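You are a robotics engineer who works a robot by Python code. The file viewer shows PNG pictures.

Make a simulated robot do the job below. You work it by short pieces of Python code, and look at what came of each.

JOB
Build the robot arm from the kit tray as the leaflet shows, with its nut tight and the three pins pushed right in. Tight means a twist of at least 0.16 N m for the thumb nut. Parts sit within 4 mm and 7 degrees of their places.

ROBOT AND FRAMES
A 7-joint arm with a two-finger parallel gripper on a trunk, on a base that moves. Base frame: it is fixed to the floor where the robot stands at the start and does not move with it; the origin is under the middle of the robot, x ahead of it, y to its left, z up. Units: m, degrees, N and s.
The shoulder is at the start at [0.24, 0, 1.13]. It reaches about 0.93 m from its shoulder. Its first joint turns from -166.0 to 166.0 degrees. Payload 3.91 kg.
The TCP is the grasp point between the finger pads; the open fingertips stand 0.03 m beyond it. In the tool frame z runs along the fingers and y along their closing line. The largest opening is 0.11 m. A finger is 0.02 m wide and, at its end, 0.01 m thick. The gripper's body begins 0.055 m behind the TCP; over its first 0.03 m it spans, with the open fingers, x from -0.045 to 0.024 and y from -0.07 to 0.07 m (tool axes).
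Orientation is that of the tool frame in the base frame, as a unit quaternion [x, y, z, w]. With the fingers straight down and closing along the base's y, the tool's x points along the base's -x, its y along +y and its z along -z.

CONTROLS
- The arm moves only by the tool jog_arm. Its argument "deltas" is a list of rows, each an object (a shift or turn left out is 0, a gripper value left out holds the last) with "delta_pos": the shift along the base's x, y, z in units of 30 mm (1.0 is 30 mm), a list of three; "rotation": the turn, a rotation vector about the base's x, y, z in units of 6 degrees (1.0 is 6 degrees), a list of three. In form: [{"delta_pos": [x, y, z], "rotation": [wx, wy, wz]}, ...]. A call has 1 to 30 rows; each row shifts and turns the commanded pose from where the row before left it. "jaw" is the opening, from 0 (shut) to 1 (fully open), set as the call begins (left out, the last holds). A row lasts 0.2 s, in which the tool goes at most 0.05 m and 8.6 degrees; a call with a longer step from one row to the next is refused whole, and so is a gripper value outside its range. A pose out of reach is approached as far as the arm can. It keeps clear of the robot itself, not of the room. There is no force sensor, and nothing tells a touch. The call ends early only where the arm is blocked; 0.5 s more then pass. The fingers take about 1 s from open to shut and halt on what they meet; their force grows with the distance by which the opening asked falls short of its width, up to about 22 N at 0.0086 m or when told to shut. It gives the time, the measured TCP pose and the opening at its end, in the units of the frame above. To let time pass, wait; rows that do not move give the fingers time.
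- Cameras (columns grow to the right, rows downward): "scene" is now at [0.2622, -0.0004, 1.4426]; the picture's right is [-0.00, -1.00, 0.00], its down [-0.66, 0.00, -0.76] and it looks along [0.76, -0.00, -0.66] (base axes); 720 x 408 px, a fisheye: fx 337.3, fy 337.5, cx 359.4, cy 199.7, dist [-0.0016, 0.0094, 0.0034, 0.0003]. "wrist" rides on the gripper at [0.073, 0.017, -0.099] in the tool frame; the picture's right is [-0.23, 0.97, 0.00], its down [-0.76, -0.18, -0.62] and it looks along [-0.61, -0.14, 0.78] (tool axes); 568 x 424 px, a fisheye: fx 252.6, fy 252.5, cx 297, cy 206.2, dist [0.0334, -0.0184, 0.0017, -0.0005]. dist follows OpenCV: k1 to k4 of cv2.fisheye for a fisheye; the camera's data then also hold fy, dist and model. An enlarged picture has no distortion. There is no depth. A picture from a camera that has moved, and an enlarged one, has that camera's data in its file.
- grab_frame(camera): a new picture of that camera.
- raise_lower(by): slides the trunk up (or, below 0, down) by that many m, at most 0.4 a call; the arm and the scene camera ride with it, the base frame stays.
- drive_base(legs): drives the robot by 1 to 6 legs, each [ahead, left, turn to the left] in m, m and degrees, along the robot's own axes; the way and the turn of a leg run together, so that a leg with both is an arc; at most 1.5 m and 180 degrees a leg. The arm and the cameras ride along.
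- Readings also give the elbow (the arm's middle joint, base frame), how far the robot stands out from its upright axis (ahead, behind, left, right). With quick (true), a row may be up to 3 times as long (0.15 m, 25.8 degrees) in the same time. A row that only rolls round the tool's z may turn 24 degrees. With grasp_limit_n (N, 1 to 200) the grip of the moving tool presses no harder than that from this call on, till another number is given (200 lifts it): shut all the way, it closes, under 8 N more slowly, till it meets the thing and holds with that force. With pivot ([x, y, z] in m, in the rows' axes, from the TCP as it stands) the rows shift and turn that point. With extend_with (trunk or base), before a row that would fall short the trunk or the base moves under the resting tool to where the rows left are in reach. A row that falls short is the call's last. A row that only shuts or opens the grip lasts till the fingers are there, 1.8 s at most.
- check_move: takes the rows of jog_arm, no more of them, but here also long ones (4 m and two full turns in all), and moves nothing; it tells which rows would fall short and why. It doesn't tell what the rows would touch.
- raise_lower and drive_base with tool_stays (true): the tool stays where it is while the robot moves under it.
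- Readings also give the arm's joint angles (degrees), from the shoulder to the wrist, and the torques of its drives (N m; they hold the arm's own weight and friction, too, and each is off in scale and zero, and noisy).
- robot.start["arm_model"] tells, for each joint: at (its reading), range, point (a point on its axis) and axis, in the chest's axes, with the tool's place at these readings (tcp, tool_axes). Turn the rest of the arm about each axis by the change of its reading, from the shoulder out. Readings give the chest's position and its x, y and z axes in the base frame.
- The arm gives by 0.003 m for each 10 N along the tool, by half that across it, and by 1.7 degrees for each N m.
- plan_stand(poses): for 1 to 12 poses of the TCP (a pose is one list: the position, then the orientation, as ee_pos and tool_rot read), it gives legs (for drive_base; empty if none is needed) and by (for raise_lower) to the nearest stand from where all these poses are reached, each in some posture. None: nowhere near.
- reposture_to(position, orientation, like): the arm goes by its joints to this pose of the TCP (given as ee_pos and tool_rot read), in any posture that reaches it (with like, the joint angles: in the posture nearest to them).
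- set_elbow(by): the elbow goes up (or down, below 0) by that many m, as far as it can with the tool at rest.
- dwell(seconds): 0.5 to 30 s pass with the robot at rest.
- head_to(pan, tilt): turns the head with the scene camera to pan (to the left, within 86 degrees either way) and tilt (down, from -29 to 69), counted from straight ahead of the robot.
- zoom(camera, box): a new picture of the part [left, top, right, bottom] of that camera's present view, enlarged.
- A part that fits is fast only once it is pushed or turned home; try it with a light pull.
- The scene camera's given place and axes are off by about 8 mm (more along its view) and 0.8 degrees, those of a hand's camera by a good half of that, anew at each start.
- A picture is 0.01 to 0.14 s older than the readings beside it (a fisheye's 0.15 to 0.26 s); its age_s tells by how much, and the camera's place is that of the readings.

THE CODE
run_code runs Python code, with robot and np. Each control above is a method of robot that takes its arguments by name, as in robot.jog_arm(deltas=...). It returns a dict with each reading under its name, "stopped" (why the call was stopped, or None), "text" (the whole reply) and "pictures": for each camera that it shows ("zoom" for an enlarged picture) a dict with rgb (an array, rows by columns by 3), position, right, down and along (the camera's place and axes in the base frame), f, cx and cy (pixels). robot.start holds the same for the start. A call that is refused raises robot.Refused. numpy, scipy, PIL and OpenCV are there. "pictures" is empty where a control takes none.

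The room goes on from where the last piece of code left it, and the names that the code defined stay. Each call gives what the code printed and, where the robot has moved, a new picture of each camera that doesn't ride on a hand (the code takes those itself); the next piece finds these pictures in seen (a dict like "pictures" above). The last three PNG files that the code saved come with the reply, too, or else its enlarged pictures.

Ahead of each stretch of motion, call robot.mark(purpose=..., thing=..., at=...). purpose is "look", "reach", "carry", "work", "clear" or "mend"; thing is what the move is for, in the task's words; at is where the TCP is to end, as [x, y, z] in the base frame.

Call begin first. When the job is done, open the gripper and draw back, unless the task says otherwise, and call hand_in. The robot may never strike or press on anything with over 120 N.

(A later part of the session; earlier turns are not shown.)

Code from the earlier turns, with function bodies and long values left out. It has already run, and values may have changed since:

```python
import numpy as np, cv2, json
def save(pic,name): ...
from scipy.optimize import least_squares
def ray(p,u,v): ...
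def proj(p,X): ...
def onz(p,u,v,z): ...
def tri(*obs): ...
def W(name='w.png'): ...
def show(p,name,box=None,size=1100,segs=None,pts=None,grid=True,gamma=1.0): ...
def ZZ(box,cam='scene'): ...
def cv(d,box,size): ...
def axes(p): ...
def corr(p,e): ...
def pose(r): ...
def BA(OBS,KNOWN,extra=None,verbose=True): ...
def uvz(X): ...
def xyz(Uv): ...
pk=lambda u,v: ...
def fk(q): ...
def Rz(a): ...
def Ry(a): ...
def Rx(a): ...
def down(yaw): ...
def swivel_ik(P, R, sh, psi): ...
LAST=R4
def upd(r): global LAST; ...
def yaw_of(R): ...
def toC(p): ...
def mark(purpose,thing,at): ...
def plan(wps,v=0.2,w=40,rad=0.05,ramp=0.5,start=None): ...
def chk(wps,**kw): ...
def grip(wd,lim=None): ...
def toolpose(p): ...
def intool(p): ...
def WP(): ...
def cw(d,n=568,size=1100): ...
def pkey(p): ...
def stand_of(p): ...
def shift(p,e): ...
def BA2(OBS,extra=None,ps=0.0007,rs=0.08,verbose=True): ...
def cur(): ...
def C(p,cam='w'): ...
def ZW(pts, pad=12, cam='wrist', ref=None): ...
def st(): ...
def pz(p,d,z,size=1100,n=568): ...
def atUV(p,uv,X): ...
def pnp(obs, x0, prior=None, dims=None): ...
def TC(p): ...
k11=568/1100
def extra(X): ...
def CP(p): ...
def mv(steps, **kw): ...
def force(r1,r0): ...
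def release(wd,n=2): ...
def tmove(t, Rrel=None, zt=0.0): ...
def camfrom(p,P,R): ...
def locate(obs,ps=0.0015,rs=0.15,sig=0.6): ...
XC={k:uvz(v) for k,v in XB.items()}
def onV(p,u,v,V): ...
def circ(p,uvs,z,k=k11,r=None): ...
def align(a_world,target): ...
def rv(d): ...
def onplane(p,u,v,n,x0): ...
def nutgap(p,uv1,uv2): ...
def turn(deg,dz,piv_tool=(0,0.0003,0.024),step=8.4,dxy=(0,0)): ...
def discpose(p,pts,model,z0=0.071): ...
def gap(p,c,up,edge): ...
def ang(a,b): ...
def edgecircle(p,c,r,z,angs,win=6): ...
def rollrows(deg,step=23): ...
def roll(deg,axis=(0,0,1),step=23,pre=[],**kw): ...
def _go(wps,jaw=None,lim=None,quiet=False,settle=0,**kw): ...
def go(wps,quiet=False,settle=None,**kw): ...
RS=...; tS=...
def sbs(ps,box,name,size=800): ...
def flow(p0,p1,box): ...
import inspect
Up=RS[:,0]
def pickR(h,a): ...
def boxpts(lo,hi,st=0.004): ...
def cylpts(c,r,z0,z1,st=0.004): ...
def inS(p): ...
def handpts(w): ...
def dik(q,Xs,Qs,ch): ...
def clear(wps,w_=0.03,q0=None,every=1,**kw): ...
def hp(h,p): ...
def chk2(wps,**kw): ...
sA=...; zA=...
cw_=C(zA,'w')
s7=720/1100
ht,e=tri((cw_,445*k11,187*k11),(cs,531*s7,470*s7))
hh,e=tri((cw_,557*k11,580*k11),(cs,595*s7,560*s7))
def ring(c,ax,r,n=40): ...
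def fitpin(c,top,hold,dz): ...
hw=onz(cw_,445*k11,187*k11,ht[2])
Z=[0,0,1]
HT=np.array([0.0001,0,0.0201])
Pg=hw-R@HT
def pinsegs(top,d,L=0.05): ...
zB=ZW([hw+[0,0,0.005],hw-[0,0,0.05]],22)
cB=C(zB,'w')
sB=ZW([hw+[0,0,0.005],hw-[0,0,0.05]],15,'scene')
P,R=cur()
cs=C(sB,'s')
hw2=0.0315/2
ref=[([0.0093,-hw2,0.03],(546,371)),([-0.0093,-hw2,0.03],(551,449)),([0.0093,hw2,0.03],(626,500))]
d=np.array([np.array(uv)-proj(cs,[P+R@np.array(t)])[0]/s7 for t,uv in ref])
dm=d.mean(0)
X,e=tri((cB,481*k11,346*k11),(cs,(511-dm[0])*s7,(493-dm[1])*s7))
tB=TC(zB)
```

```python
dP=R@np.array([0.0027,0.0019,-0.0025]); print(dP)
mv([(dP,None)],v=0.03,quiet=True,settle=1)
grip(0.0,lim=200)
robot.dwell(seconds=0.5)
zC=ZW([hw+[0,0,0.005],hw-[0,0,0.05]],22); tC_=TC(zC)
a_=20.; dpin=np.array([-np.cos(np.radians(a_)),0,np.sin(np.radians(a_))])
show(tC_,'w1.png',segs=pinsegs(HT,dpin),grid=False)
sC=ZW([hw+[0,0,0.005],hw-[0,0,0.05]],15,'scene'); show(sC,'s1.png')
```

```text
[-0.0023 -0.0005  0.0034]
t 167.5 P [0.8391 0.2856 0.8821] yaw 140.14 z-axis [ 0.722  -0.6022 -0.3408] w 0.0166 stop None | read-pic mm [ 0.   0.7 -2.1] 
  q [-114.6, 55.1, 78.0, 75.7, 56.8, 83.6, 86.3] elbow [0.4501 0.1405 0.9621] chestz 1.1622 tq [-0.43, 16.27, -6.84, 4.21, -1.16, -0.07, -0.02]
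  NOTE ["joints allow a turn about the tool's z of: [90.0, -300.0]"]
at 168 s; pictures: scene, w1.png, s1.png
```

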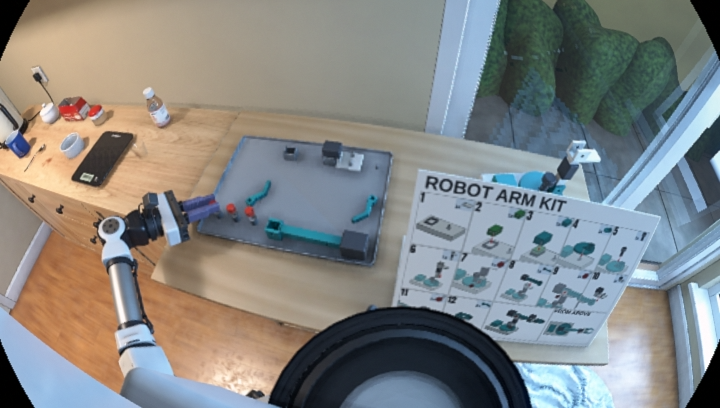

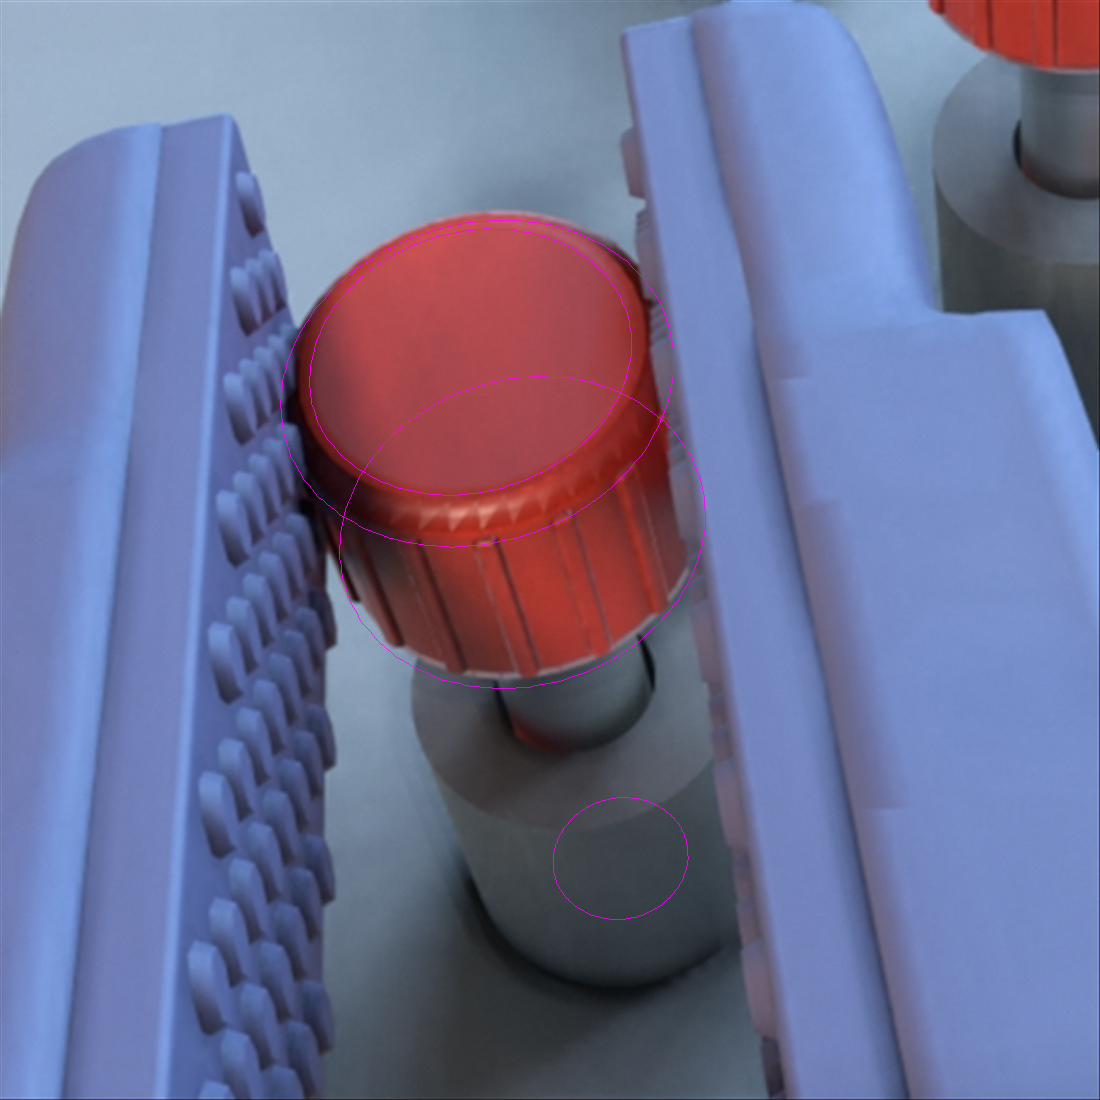

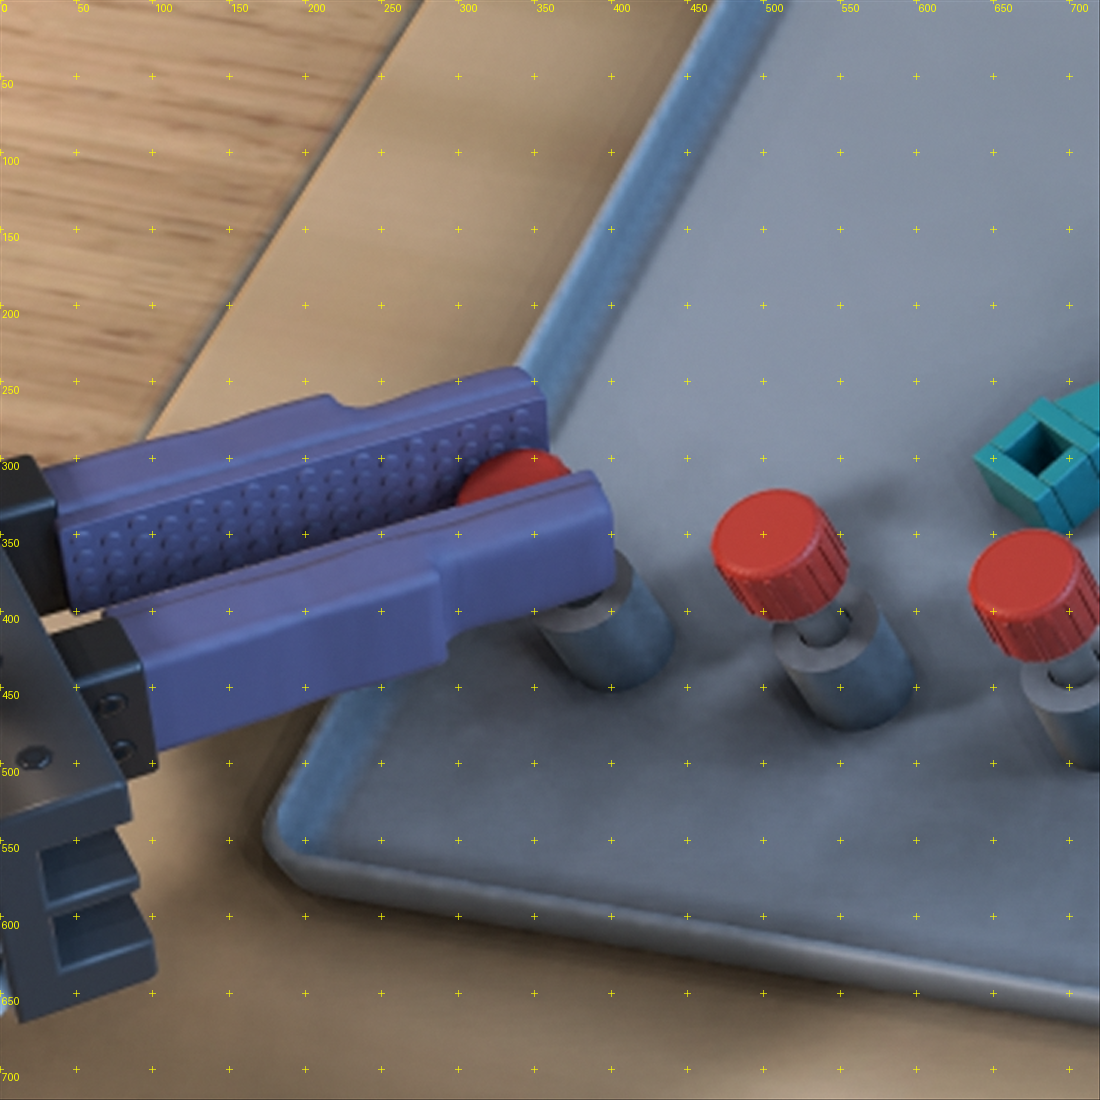

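```python
HT=np.array([-0.0003,0,0.0208])
def insR(a): return RS@Ry(-a)@down(0)
Hf1=tS-0.0152*Up+np.array([0,0,-0.0136])
TIP=HT+0.05*dpin
def tcp_for(tip,R): return np.array(tip)-R@TIP
_handpts=handpts
HELD=None
def handpts(w):
    H=_handpts(w)
    if HELD is not None: H['held']=HELD
    return H
HELD=np.vstack([np.array([s[0] for s in ring(HT+dpin*l,dpin,0.009 if l<0.0141 else 0.004,12)]) for l in np.linspace(0,0.05,26)])
P0,R0=cur()
Ri=insR(20); Pi=tcp_for(Hf1-Up*0.005,Ri); print(Pi)
wps=[(P0+[0,0,0.04],R0),([0.90,0.22,0.99],hp(-48,45)),([0.98,0.0,1.09],hp(-85,8)),([0.99,-0.30,1.11],down(45)),([0.985,-0.49,1.08],insR(0)),([0.98,-0.493,0.955],insR(0)),(Pi,Ri)]
kw=dict(v=[0.08,0.22,0.25,0.25,0.2,0.15,0.06],rad=[0.015,0.1,0.1,0.1,0.05,0.02])
qp=clear(wps,0.0175,**kw)
```

```text
[ 0.9801 -0.494   0.8977]
0 [0.839 0.286 0.882] [-114.   55.   78.   76.   57.   84.   86.] E [0.45 0.14 0.96] er0.000 [('box-rim', 28), ('held-rim', 29), ('fing-rim', 38)]
1 [0.839 0.286 0.885] [-114.   55.   78.   76.   57.   84.   86.] E [0.45 0.14 0.96] er0.000 [('held-rim', 29), ('box-rim', 31), ('fing-rim', 40)]
2 [0.839 0.286 0.895] [-114.   56.   77.   77.   56.   84.   85.] E [0.44 0.15 0.97] er0.000 [('held-rim', 30), ('box-rim', 40), ('fing-rim', 49)]
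3 [0.839 0.286 0.91 ] [-115.   57.   77.   78.   56.   83.   83.] E [0.44 0.15 0.97] er0.000 [('held-rim', 36), ('box-rim', 54), ('fing-rim', 62)]
4 [0.845 0.28  0.928] [-115.   59.   77.   81.   56.   83.   80.] E [0.44 0.15 0.98] er0.000 [('held-rim', 51), ('box-rim', 74), ('fing-rim', 80)]
5 [0.864 0.259 0.949] [-113.   64.   78.   87.   60.   81.   74.] E [0.44 0.17 1.01] er0.000 [('held-rim', 76)]
6 [0.883 0.236 0.971] [-110.   69.   79.   92.   63.   80.   68.] E [0.45 0.19 1.04] er0.000 []
7 [0.901 0.205 0.992] [-107.   75.   80.   97.   66.   79.   61.] E [0.47 0.2  1.07] er0.000 []
8 [0.914 0.178 1.008] [-104.   79.   79.  100.   67.   81.   60.] E [0.49 0.21 1.1 ] er0.000 []
9 [0.927 0.147 1.023] [-100.   83.   79.  103.   68.   82.   58.] E [0.51 0.21 1.12] er0.000 []
10 [0.939 0.112 1.039] [-95.  87.  79. 105.  69.  84.  56.] E [0.54 0.22 1.15] er0.000 []
11 [0.952 0.076 1.055] [-90.  92.  79. 107.  70.  86.  54.] E [0.57 0.22 1.18] er0.000 []
12 [0.963 0.04  1.069] [-84.  96.  79. 107.  70.  89.  53.] E [0.61 0.21 1.21] er0.000 []
13 [0.972 0.003 1.08 ] [-78. 100.  79. 108.  70.  91.  52.] E [0.65 0.19 1.23] er0.000 []
14 [ 0.979 -0.042  1.09 ] [-72. 102.  79. 109.  70.  92.  53.] E [0.68 0.18 1.24] er0.000 []
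15 [ 0.983 -0.09   1.096] [-66. 103.  78. 110.  70.  93.  54.] E [0.71 0.16 1.25] er0.000 []
16 [ 0.985 -0.139  1.099] [-60. 104.  78. 110.  70.  93.  56.] E [0.74 0.14 1.26] er0.000 [('body-leaflet', 98), ('fing-leaflet', 99)]
17 [ 0.986 -0.189  1.103] [-53. 105.  79. 109.  70.  93.  58.] E [0.77 0.11 1.26] er0.000 []
18 [ 0.988 -0.238  1.105] [-45. 106.  79. 107.  70.  94.  60.] E [0.8  0.08 1.27] er0.000 []
19 [ 0.988 -0.286  1.105] [-38. 107.  81. 105.  71.  94.  64.] E [0.83 0.04 1.27] er0.000 []
20 [ 0.989 -0.328  1.103] [-31. 107.  82. 102.  72.  94.  67.] E [0.85 0.   1.27] er0.000 []
21 [ 0.988 -0.367  1.099] [-25. 106.  83.  99.  73.  94.  70.] E [ 0.86 -0.03  1.27] er0.000 []
22 [ 0.987 -0.407  1.093] [-19. 106.  84.  95.  74.  94.  74.] E [ 0.88 -0.06  1.26] er0.000 [('fing-column', 71), ('held-column', 80)]
23 [ 0.986 -0.446  1.087] [-13. 105.  85.  91.  75.  94.  78.] E [ 0.88 -0.1   1.26] er0.000 [('held-column', 45), ('fing-column', 55), ('cam-leaflet', 98)]
24 [ 0.985 -0.479  1.068] [ -8. 103.  87.  87.  77.  93.  84.] E [ 0.89 -0.13  1.25] er0.000 [('held-column', 16), ('fing-column', 51), ('cam-leaflet', 79)]
25 [ 0.983 -0.49   1.041] [ -6. 101.  89.  87.  79.  91.  83.] E [ 0.89 -0.14  1.23] er0.000 [('held-column', 9), ('fing-column', 48), ('cam-leaflet', 53)]
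26 [ 0.982 -0.492  1.012] [-6. 99. 91. 88. 81. 89. 83.] E [ 0.9  -0.14  1.22] er0.000 [('held-column', 11), ('cam-leaflet', 25), ('fing-column', 48)]
27 [ 0.981 -0.492  0.982] [-6. 97. 93. 89. 83. 87. 82.] E [ 0.9  -0.14  1.2 ] er0.000 [('cam-leaflet', 11), ('held-column', 13), ('box-column', 29)]
28 [ 0.98  -0.493  0.954] [-6. 95. 96. 89. 85. 85. 82.] E [ 0.9  -0.14  1.19] er0.000 [('cam-leaflet', 10), ('held-column', 14), ('box-column', 17)]
29 [ 0.98  -0.493  0.942] [-5. 95. 98. 91. 89. 83. 79.] E [ 0.9  -0.14  1.19] er0.000 [('cam-leaflet', 6), ('held-column', 14), ('box-column', 21)]
30 [ 0.98  -0.493  0.93 ] [ -5.  96. 100.  93.  93.  82.  76.] E [ 0.9  -0.15  1.19] er0.000 [('cam-leaflet', 10), ('held-column', 11), ('held-base', 22)]
31 [ 0.98  -0.494  0.918] [ -4.  96. 102.  95.  97.  81.  72.] E [ 0.9  -0.15  1.19] er0.000 [('held-column', 7), ('cam-leaflet', 14), ('held-base', 21)]
32 [ 0.98  -0.494  0.907] [ -3.  96. 104.  96. 101.  80.  69.] E [ 0.9  -0.16  1.19] er0.000 [('held-column', 5), ('j6-leaflet', 9), ('held-base', 18)]
33 [ 0.98  -0.494  0.9  ] [ -2.  96. 106.  97. 104.  80.  67.] E [ 0.9  -0.17  1.19] er0.000 [('j6-leaflet', 0), ('held-column', 5), ('held-base', 12)]
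34 [ 0.98  -0.494  0.898] [ -2.  96. 106.  97. 104.  80.  66.] E [ 0.9  -0.17  1.19] er0.000 [('j6-leaflet', -4), ('held-column', 4), ('held-base', 10)]
at 168 s; pictures: none, as the robot has not moved
```

```python
P,R=cur(); q=np.array(LAST['joint angles']); p_,R_,pts_,ax_=fk(q); ch=uvz(LAST['chest position'])
Wc=P-R[:,2]*0.205
sH=ZW([Wc+[0,0,0.06],Wc-[0,0.08,0],Wc+[0,0.06,0],P,P+R@np.array([0.105,0,-0.1])],10,'scene'); cH=C(sH,'s')
def boxsegs(lo,hi,T=lambda x:x):
    c=np.array([[x,y,z] for x in (lo[0],hi[0]) for y in (lo[1],hi[1]) for z in (lo[2],hi[2])],float); c=np.array([T(x) for x in c])
    return [(c[i],c[j]) for i in range(8) for j in range(i) if bin(i^j).count('1')==1]
Tt=lambda x:P+R@np.array(x)
sg=boxsegs([.03,-.001,-.135],[.105,.039,-.09],Tt)+ring(Wc+ax_[5]*0.045,ax_[5],0.04)+ring(Wc-ax_[5]*0.045,ax_[5],0.04)+boxsegs([-.024,-.06,-.085],[.024,.06,-.055],Tt)
show(cH,'s1.png',segs=sg,gamma=0.7,grid=False); print(ax_[5],ax_[4],R.T@ax_[5])
```

```text
[-0.2194  0.267  -0.9384] [0.7295 0.6835 0.0239] [-0.998  -0.0627  0.0006]
at 168 s; pictures: s1.png
```

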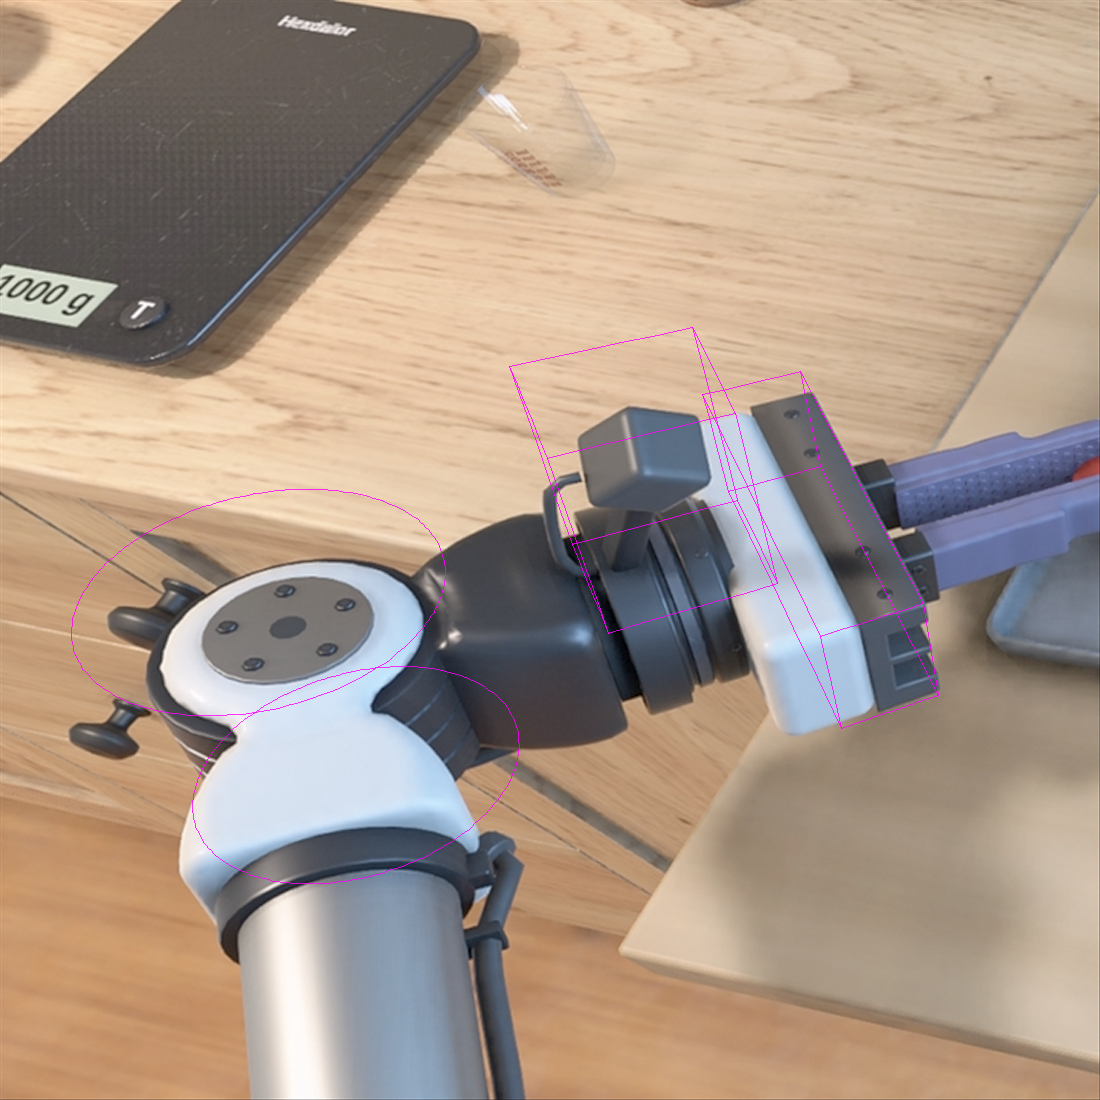

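```python
Rc=np.array([[-0.23,0.97,0.0],[-0.76,-0.18,-0.62],[-0.61,-0.14,0.78]]).T; c0=np.array([0.073,0.017,-0.099])
Tc=lambda x:c0+Rc@np.array(x)
lo_,hi_=[-.012,-.012,-.026],[.012,.012,0.0]
show(cH,'s1.png',segs=boxsegs(lo_,hi_,lambda x:Tt(Tc(x)))+ring(Wc-ax_[5]*0.033,ax_[5],0.028)+ring(Wc-ax_[5]*0.022,ax_[5],0.032),gamma=0.7,grid=False)
CAMP=np.vstack([np.array([Tc(x) for x in boxpts(lo_,hi_)]),boxpts([.025,.002,-.125],[.075,.022,-.108])])
def handpts(w):
    H=_handpts(w); H['cam']=CAMP; H['link']=cylpts((0,0),.036,-.205,-.10,.008)
    if HELD is not None: H['held']=HELD
    return H
src=inspect.getsource(clear).replace('-0.06,','-0.046,').replace('-0.045,','-0.038,'); exec(src)
P0,R0=cur()
wps=[(P0+[0,0,0.04],R0),([0.90,0.22,0.99],hp(-48,45)),([0.98,0.0,1.09],hp(-85,8)),([0.985,-0.30,1.11],down(45)),([0.977,-0.49,1.08],insR(0)),([0.977,-0.494,0.955],insR(0)),(Pi-Up*0.001,Ri)]
qp=clear(wps,0.0175,**kw)
print(chk2(wps+[(Pi+Up*0.041,insR(24))],v=0.3,w=60,rad=0.03))
```

```text
0 [0.839 0.286 0.882] [-114.   55.   78.   76.   57.   84.   86.] E [0.45 0.14 0.96] er0.000 [('box-rim', 28), ('held-rim', 29), ('fing-rim', 38)]
1 [0.839 0.286 0.885] [-114.   55.   78.   76.   57.   84.   86.] E [0.45 0.14 0.96] er0.000 [('held-rim', 29), ('box-rim', 31), ('fing-rim', 40)]
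2 [0.839 0.286 0.895] [-114.   56.   77.   77.   56.   84.   85.] E [0.44 0.15 0.97] er0.000 [('held-rim', 30), ('box-rim', 40), ('fing-rim', 49)]
3 [0.839 0.286 0.91 ] [-115.   57.   77.   78.   56.   83.   83.] E [0.44 0.15 0.97] er0.000 [('held-rim', 36), ('box-rim', 54), ('fing-rim', 62)]
4 [0.845 0.28  0.928] [-115.   59.   77.   81.   56.   83.   80.] E [0.44 0.15 0.98] er0.000 [('held-rim', 51), ('box-rim', 74), ('fing-rim', 81)]
5 [0.864 0.259 0.949] [-113.   64.   78.   87.   60.   81.   74.] E [0.44 0.17 1.01] er0.000 [('held-rim', 76)]
6 [0.883 0.236 0.971] [-110.   69.   79.   92.   63.   80.   68.] E [0.45 0.19 1.04] er0.000 []
7 [0.901 0.205 0.992] [-107.   75.   80.   97.   66.   79.   61.] E [0.47 0.2  1.07] er0.000 []
8 [0.914 0.178 1.008] [-104.   79.   79.  100.   67.   81.   60.] E [0.49 0.21 1.1 ] er0.000 []
9 [0.927 0.147 1.023] [-100.   83.   79.  103.   68.   82.   58.] E [0.51 0.21 1.12] er0.000 []
10 [0.939 0.112 1.039] [-95.  87.  79. 105.  69.  84.  56.] E [0.54 0.22 1.15] er0.000 []
11 [0.952 0.076 1.055] [-90.  92.  79. 107.  70.  86.  54.] E [0.57 0.22 1.18] er0.000 []
12 [0.963 0.04  1.069] [-84.  96.  79. 108.  70.  89.  53.] E [0.61 0.21 1.21] er0.000 []
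13 [0.971 0.003 1.08 ] [-78. 100.  79. 108.  70.  91.  52.] E [0.65 0.19 1.23] er0.000 []
14 [ 0.978 -0.042  1.09 ] [-72. 102.  79. 109.  70.  92.  53.] E [0.68 0.18 1.24] er0.000 []
15 [ 0.981 -0.09   1.096] [-66. 103.  78. 110.  70.  93.  54.] E [0.71 0.16 1.25] er0.000 []
16 [ 0.982 -0.14   1.099] [-60. 104.  78. 110.  70.  93.  55.] E [0.74 0.14 1.26] er0.000 [('body-leaflet', 96), ('fing-leaflet', 97)]
17 [ 0.983 -0.189  1.103] [-53. 105.  78. 110.  70.  93.  57.] E [0.77 0.11 1.26] er0.000 [('fing-leaflet', 98), ('body-leaflet', 99)]
18 [ 0.984 -0.238  1.105] [-46. 106.  79. 108.  70.  94.  60.] E [0.8  0.08 1.27] er0.000 []
19 [ 0.984 -0.287  1.105] [-38. 107.  80. 106.  71.  94.  63.] E [0.83 0.04 1.27] er0.000 []
20 [ 0.983 -0.328  1.103] [-32. 107.  82. 103.  72.  94.  66.] E [0.85 0.01 1.27] er0.000 []
21 [ 0.982 -0.368  1.099] [-25. 106.  83. 100.  73.  94.  69.] E [ 0.86 -0.03  1.27] er0.000 []
22 [ 0.981 -0.407  1.093] [-19. 106.  84.  96.  74.  94.  73.] E [ 0.88 -0.06  1.26] er0.000 [('fing-column', 74), ('held-column', 83), ('body-leaflet', 99)]
23 [ 0.979 -0.446  1.087] [-13. 105.  85.  92.  75.  94.  77.] E [ 0.88 -0.1   1.26] er0.000 [('held-column', 46), ('fing-column', 59), ('body-leaflet', 98)]
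24 [ 0.977 -0.479  1.068] [ -8. 103.  87.  89.  77.  93.  83.] E [ 0.89 -0.13  1.25] er0.000 [('held-column', 20), ('fing-column', 57), ('cam-leaflet', 87)]
25 [ 0.977 -0.491  1.041] [ -7. 101.  89.  88.  79.  91.  82.] E [ 0.89 -0.14  1.23] er0.000 [('held-column', 15), ('fing-column', 54), ('cam-leaflet', 63)]
26 [ 0.977 -0.492  1.012] [-6. 99. 91. 89. 81. 89. 82.] E [ 0.89 -0.14  1.22] er0.000 [('held-column', 16), ('cam-leaflet', 41), ('fing-column', 54)]
27 [ 0.977 -0.493  0.982] [-6. 97. 93. 89. 83. 87. 81.] E [ 0.9  -0.14  1.2 ] er0.000 [('held-column', 17), ('cam-leaflet', 22), ('box-column', 31)]
28 [ 0.977 -0.494  0.954] [-6. 95. 96. 90. 85. 84. 81.] E [ 0.9  -0.14  1.19] er0.000 [('held-column', 17), ('box-column', 20), ('cam-leaflet', 23)]
29 [ 0.978 -0.494  0.942] [-5. 96. 98. 92. 89. 83. 78.] E [ 0.9  -0.15  1.19] er0.000 [('held-column', 16), ('box-column', 24), ('held-base', 25)]
30 [ 0.978 -0.494  0.93 ] [ -5.  96. 100.  93.  93.  82.  75.] E [ 0.9  -0.15  1.19] er0.000 [('held-column', 13), ('held-base', 23), ('box-column', 28)]
31 [ 0.978 -0.494  0.918] [ -4.  96. 102.  95.  97.  81.  72.] E [ 0.9  -0.15  1.19] er0.000 [('held-column', 9), ('held-base', 22), ('cam-leaflet', 28)]
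32 [ 0.979 -0.494  0.907] [ -3.  97. 105.  96. 101.  80.  69.] E [ 0.9  -0.16  1.19] er0.000 [('held-column', 7), ('held-base', 19), ('fing-base', 20)]
33 [ 0.979 -0.494  0.9  ] [ -2.  97. 106.  97. 104.  80.  67.] E [ 0.9  -0.17  1.19] er0.000 [('held-column', 6), ('j6-leaflet', 12), ('held-base', 13)]
34 [ 0.979 -0.494  0.898] [ -2.  97. 107.  97. 104.  80.  66.] E [ 0.9  -0.17  1.19] er0.000 [('held-column', 5), ('j6-leaflet', 8), ('held-base', 11)]
(23, 'every row is in reach')
at 168 s; pictures: scene, s1.png
```

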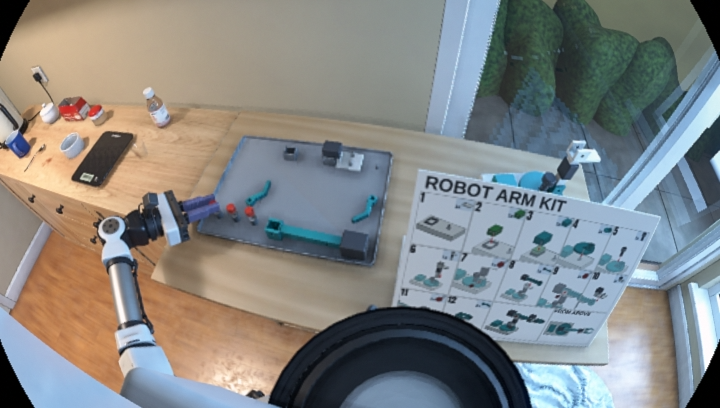

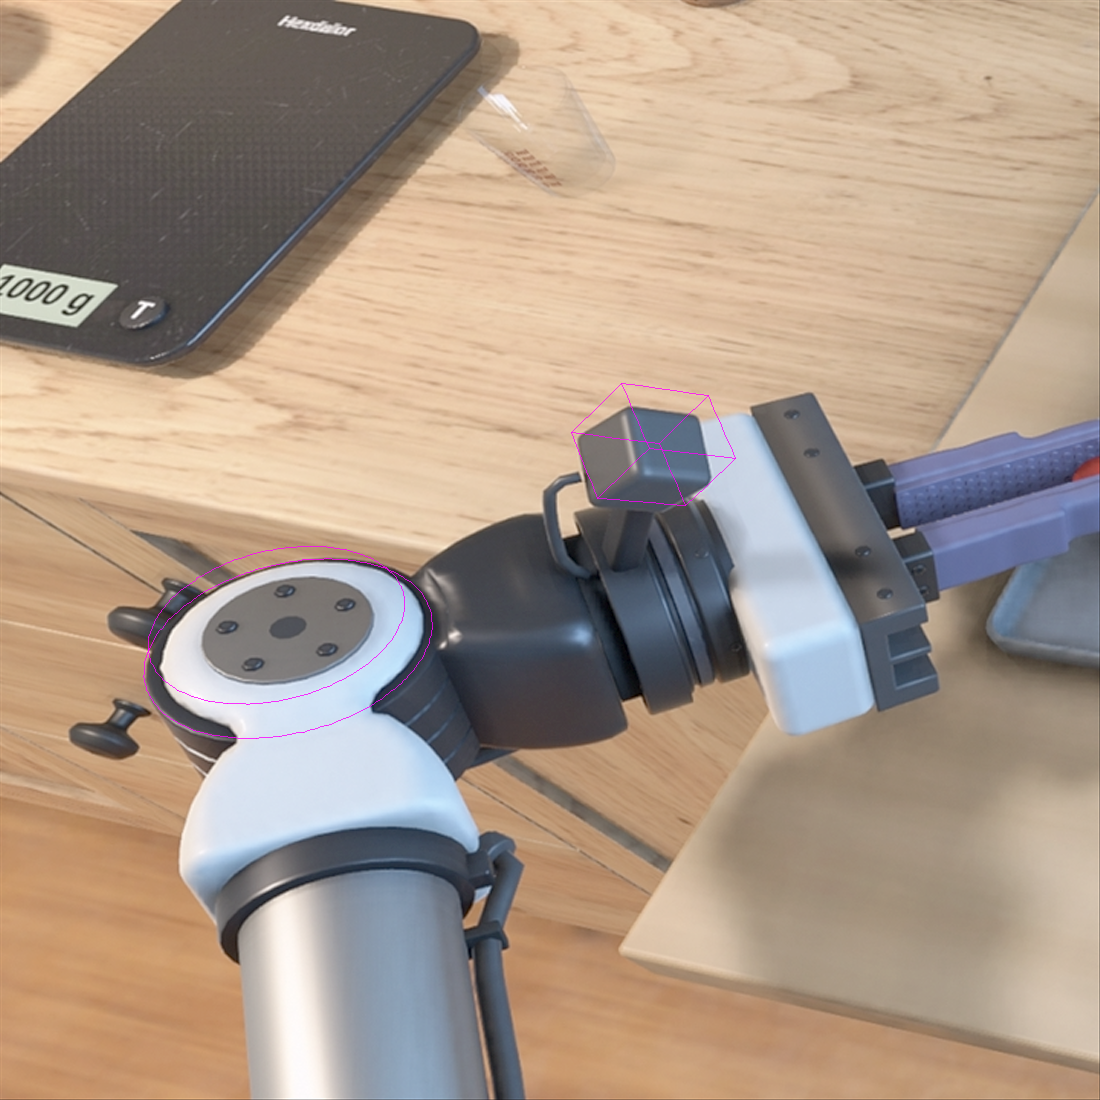

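```python
mark('carry','first pin',Pi)
wps=[(P0+[0,0,0.04],R0),([0.90,0.22,0.99],hp(-48,45)),([0.98,0.0,1.09],hp(-85,8)),([0.985,-0.30,1.11],down(45)),([0.975,-0.49,1.08],insR(0)),([0.976,-0.494,1.02],insR(0))]
go(wps,v=[0.08,0.22,0.25,0.25,0.2,0.12],rad=[0.015,0.1,0.1,0.1,0.04])
P,R=cur()
zD=ZW([P+R@HT,P+R@TIP],20); tD=TC(zD); show(tD,'w1.png',segs=pinsegs(HT,dpin),grid=False)
sD=ZW([P+R@HT,P+R@TIP,P],10,'scene'); show(C(sD,'s'),'s1.png',segs=pinsegs(P+R@HT,R@dpin),grid=False)
show(WP(),'w0.png')
```

```text
t 174.4 P [ 0.974  -0.4946  1.0195] yaw 15.92 z-axis [ 0.0019  0.0017 -1.    ] w 0.0166 stop None | read-pic mm [ 1.4  1.2 -0.2] 
  q [-6.4, 99.3, 90.4, 89.0, 80.8, 89.9, 81.2] elbow [ 0.8957 -0.1384  1.2231] chestz 1.1622 tq [-0.53, 18.56, -8.81, -1.51, -0.03, 0.0, -0.01]
  NOTE ["joints allow a turn about the tool's z of: [90.0, -260.0]"]
  rows 28 err mm [-2.  -0.6 -0.5] deg [ 0.12 -0.05  0.17]
at 174 s; pictures: scene, w1.png, s1.png, w0.png
```

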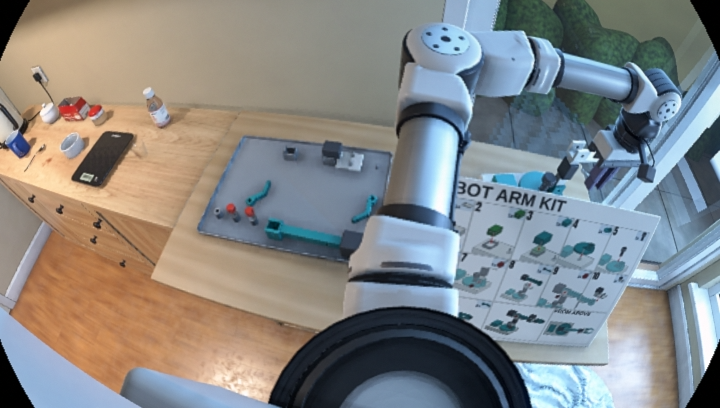

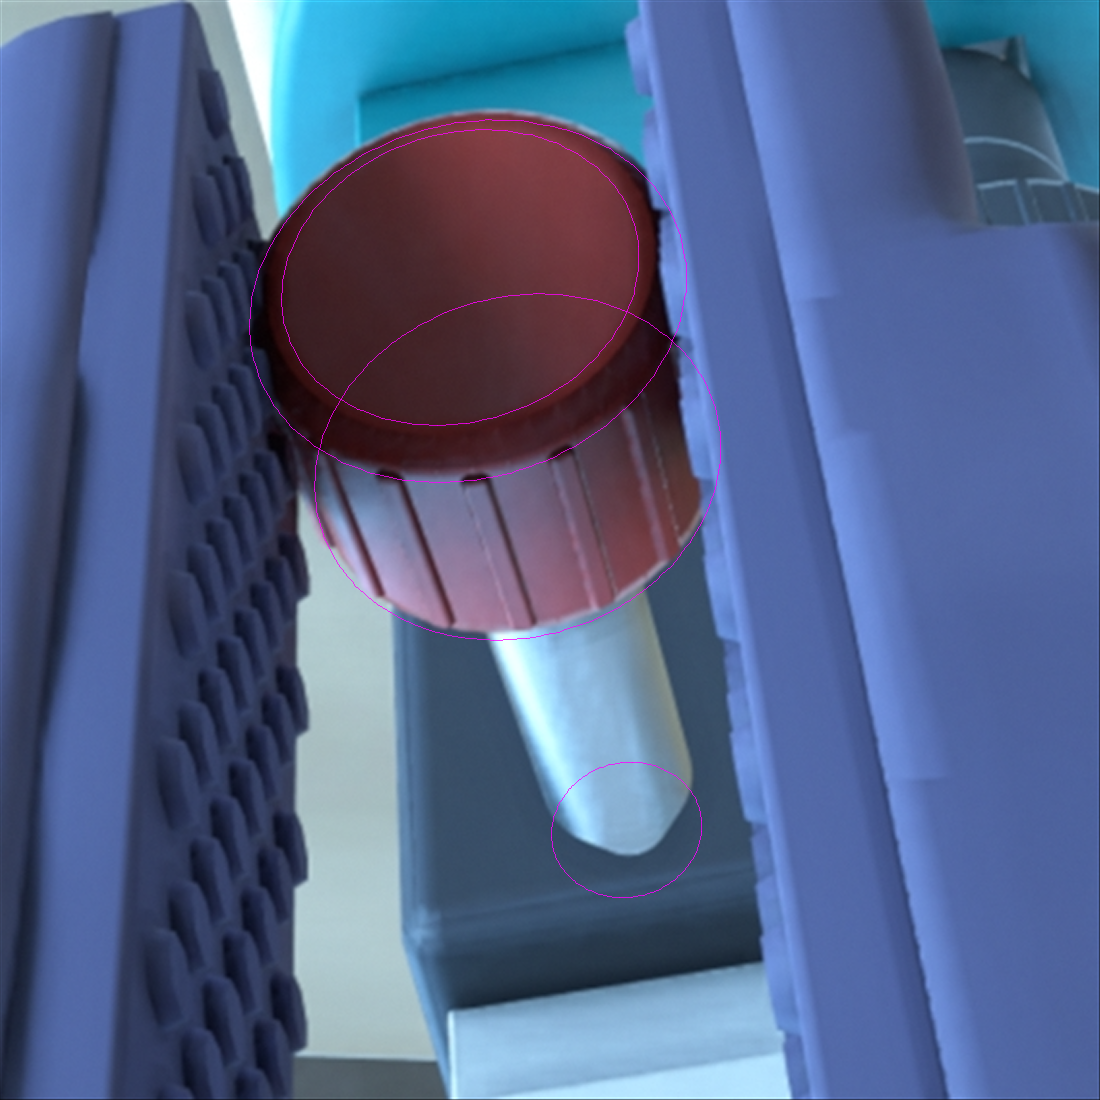

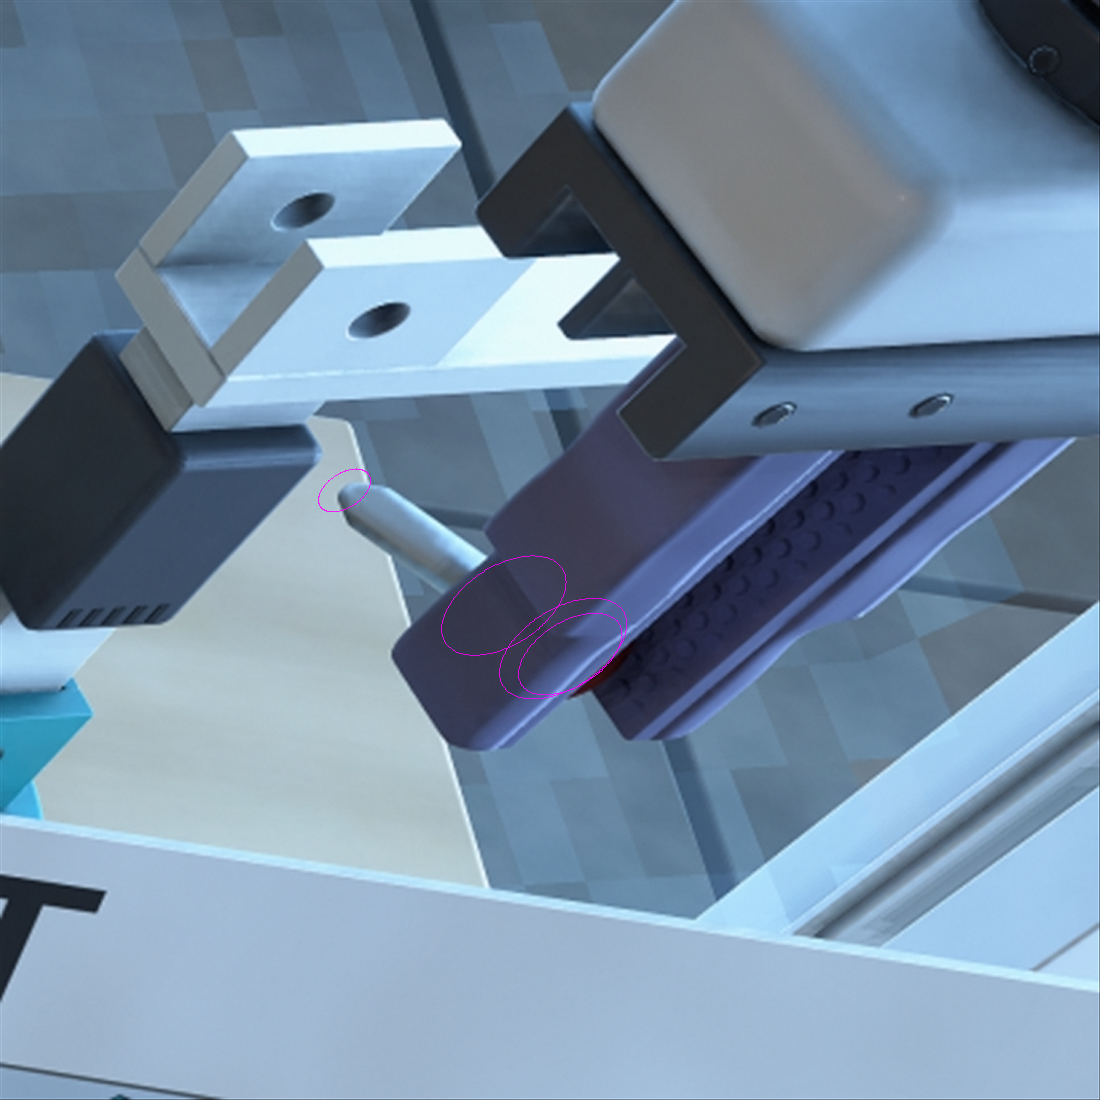

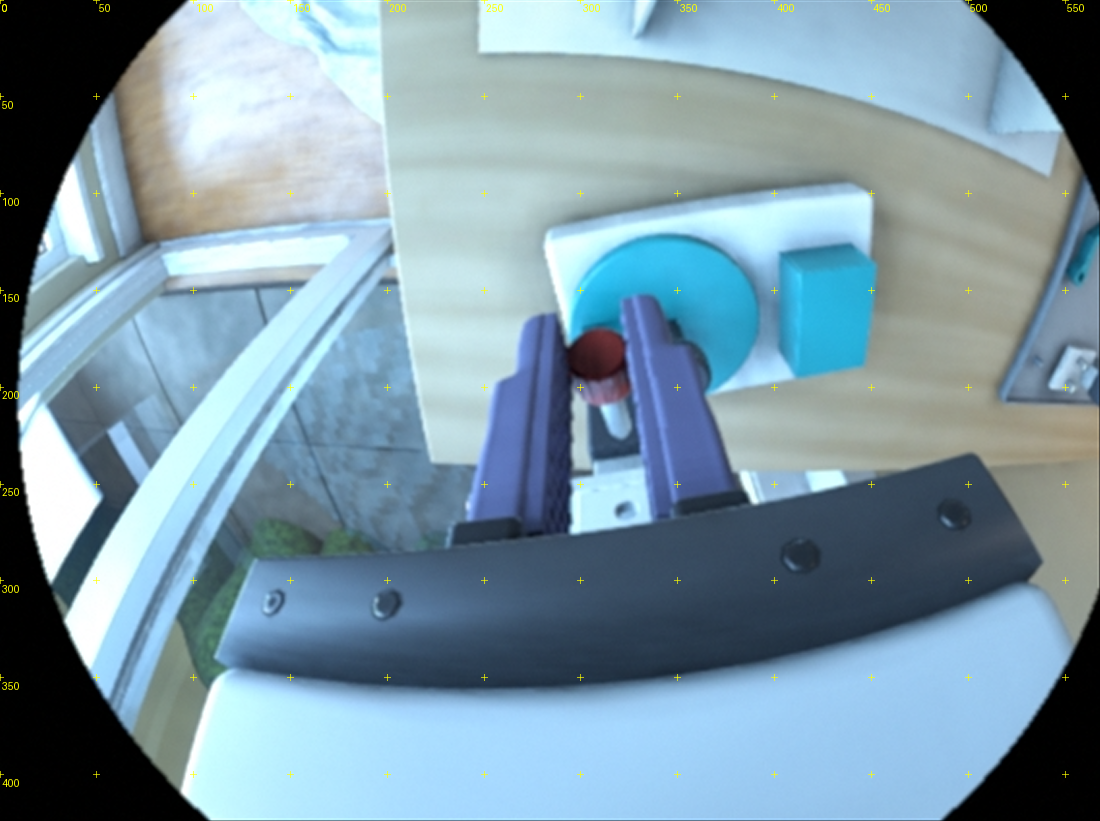

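```python
Pi=tcp_for(Hf1-Up*0.006,Ri)
wps=[([0.977,-0.494,0.955],insR(0)),(Pi,Ri)]
go(wps,v=[0.12,0.06],rad=0.02)
T1=LAST
P,R=cur()
zE=ZW([P+R@TIP,Hf1+[0,0,0.016],Hf1-[0,0,0.012]],12); cE=C(zE,'w'); show(cE,'w1.png',segs=pinsegs(P+R@HT,R@dpin)+ring(Hf1,Up,0.0045),grid=False)
sE=ZW([Hf1],10,'scene'); show(C(sE,'s'),'s1.png',segs=pinsegs(P+R@HT,R@dpin)+ring(Hf1,Up,0.0045),grid=False)
Wc=P-R[:,2]*0.205
show(ZW([Wc+[0,0,0.06],Wc-[0.06,0.06,0.03],Wc+[0,0.1,0]],10,'scene'),'s2.png')
```

```text
t 177.1 P [ 0.982  -0.4937  0.8967] yaw 15.55 z-axis [ 0.327   0.0887 -0.9409] w 0.0165 stop None | read-pic mm [-0.4  0.7  0.4] 
  q [-2.4, 96.0, 106.2, 96.9, 104.8, 80.3, 66.8] elbow [ 0.8977 -0.1644  1.1898] chestz 1.1622 tq [-0.39, 18.4, -8.41, -1.29, 0.32, 0.14, -0.01]
  NOTE ["joints allow a turn about the tool's z of: [100.0, -260.0]"]
  rows 10 err mm [ 2.8  0.6 -1. ] deg [-0.17  0.22 -0.2 ]
at 177 s; pictures: scene, w1.png, s1.png, s2.png
```

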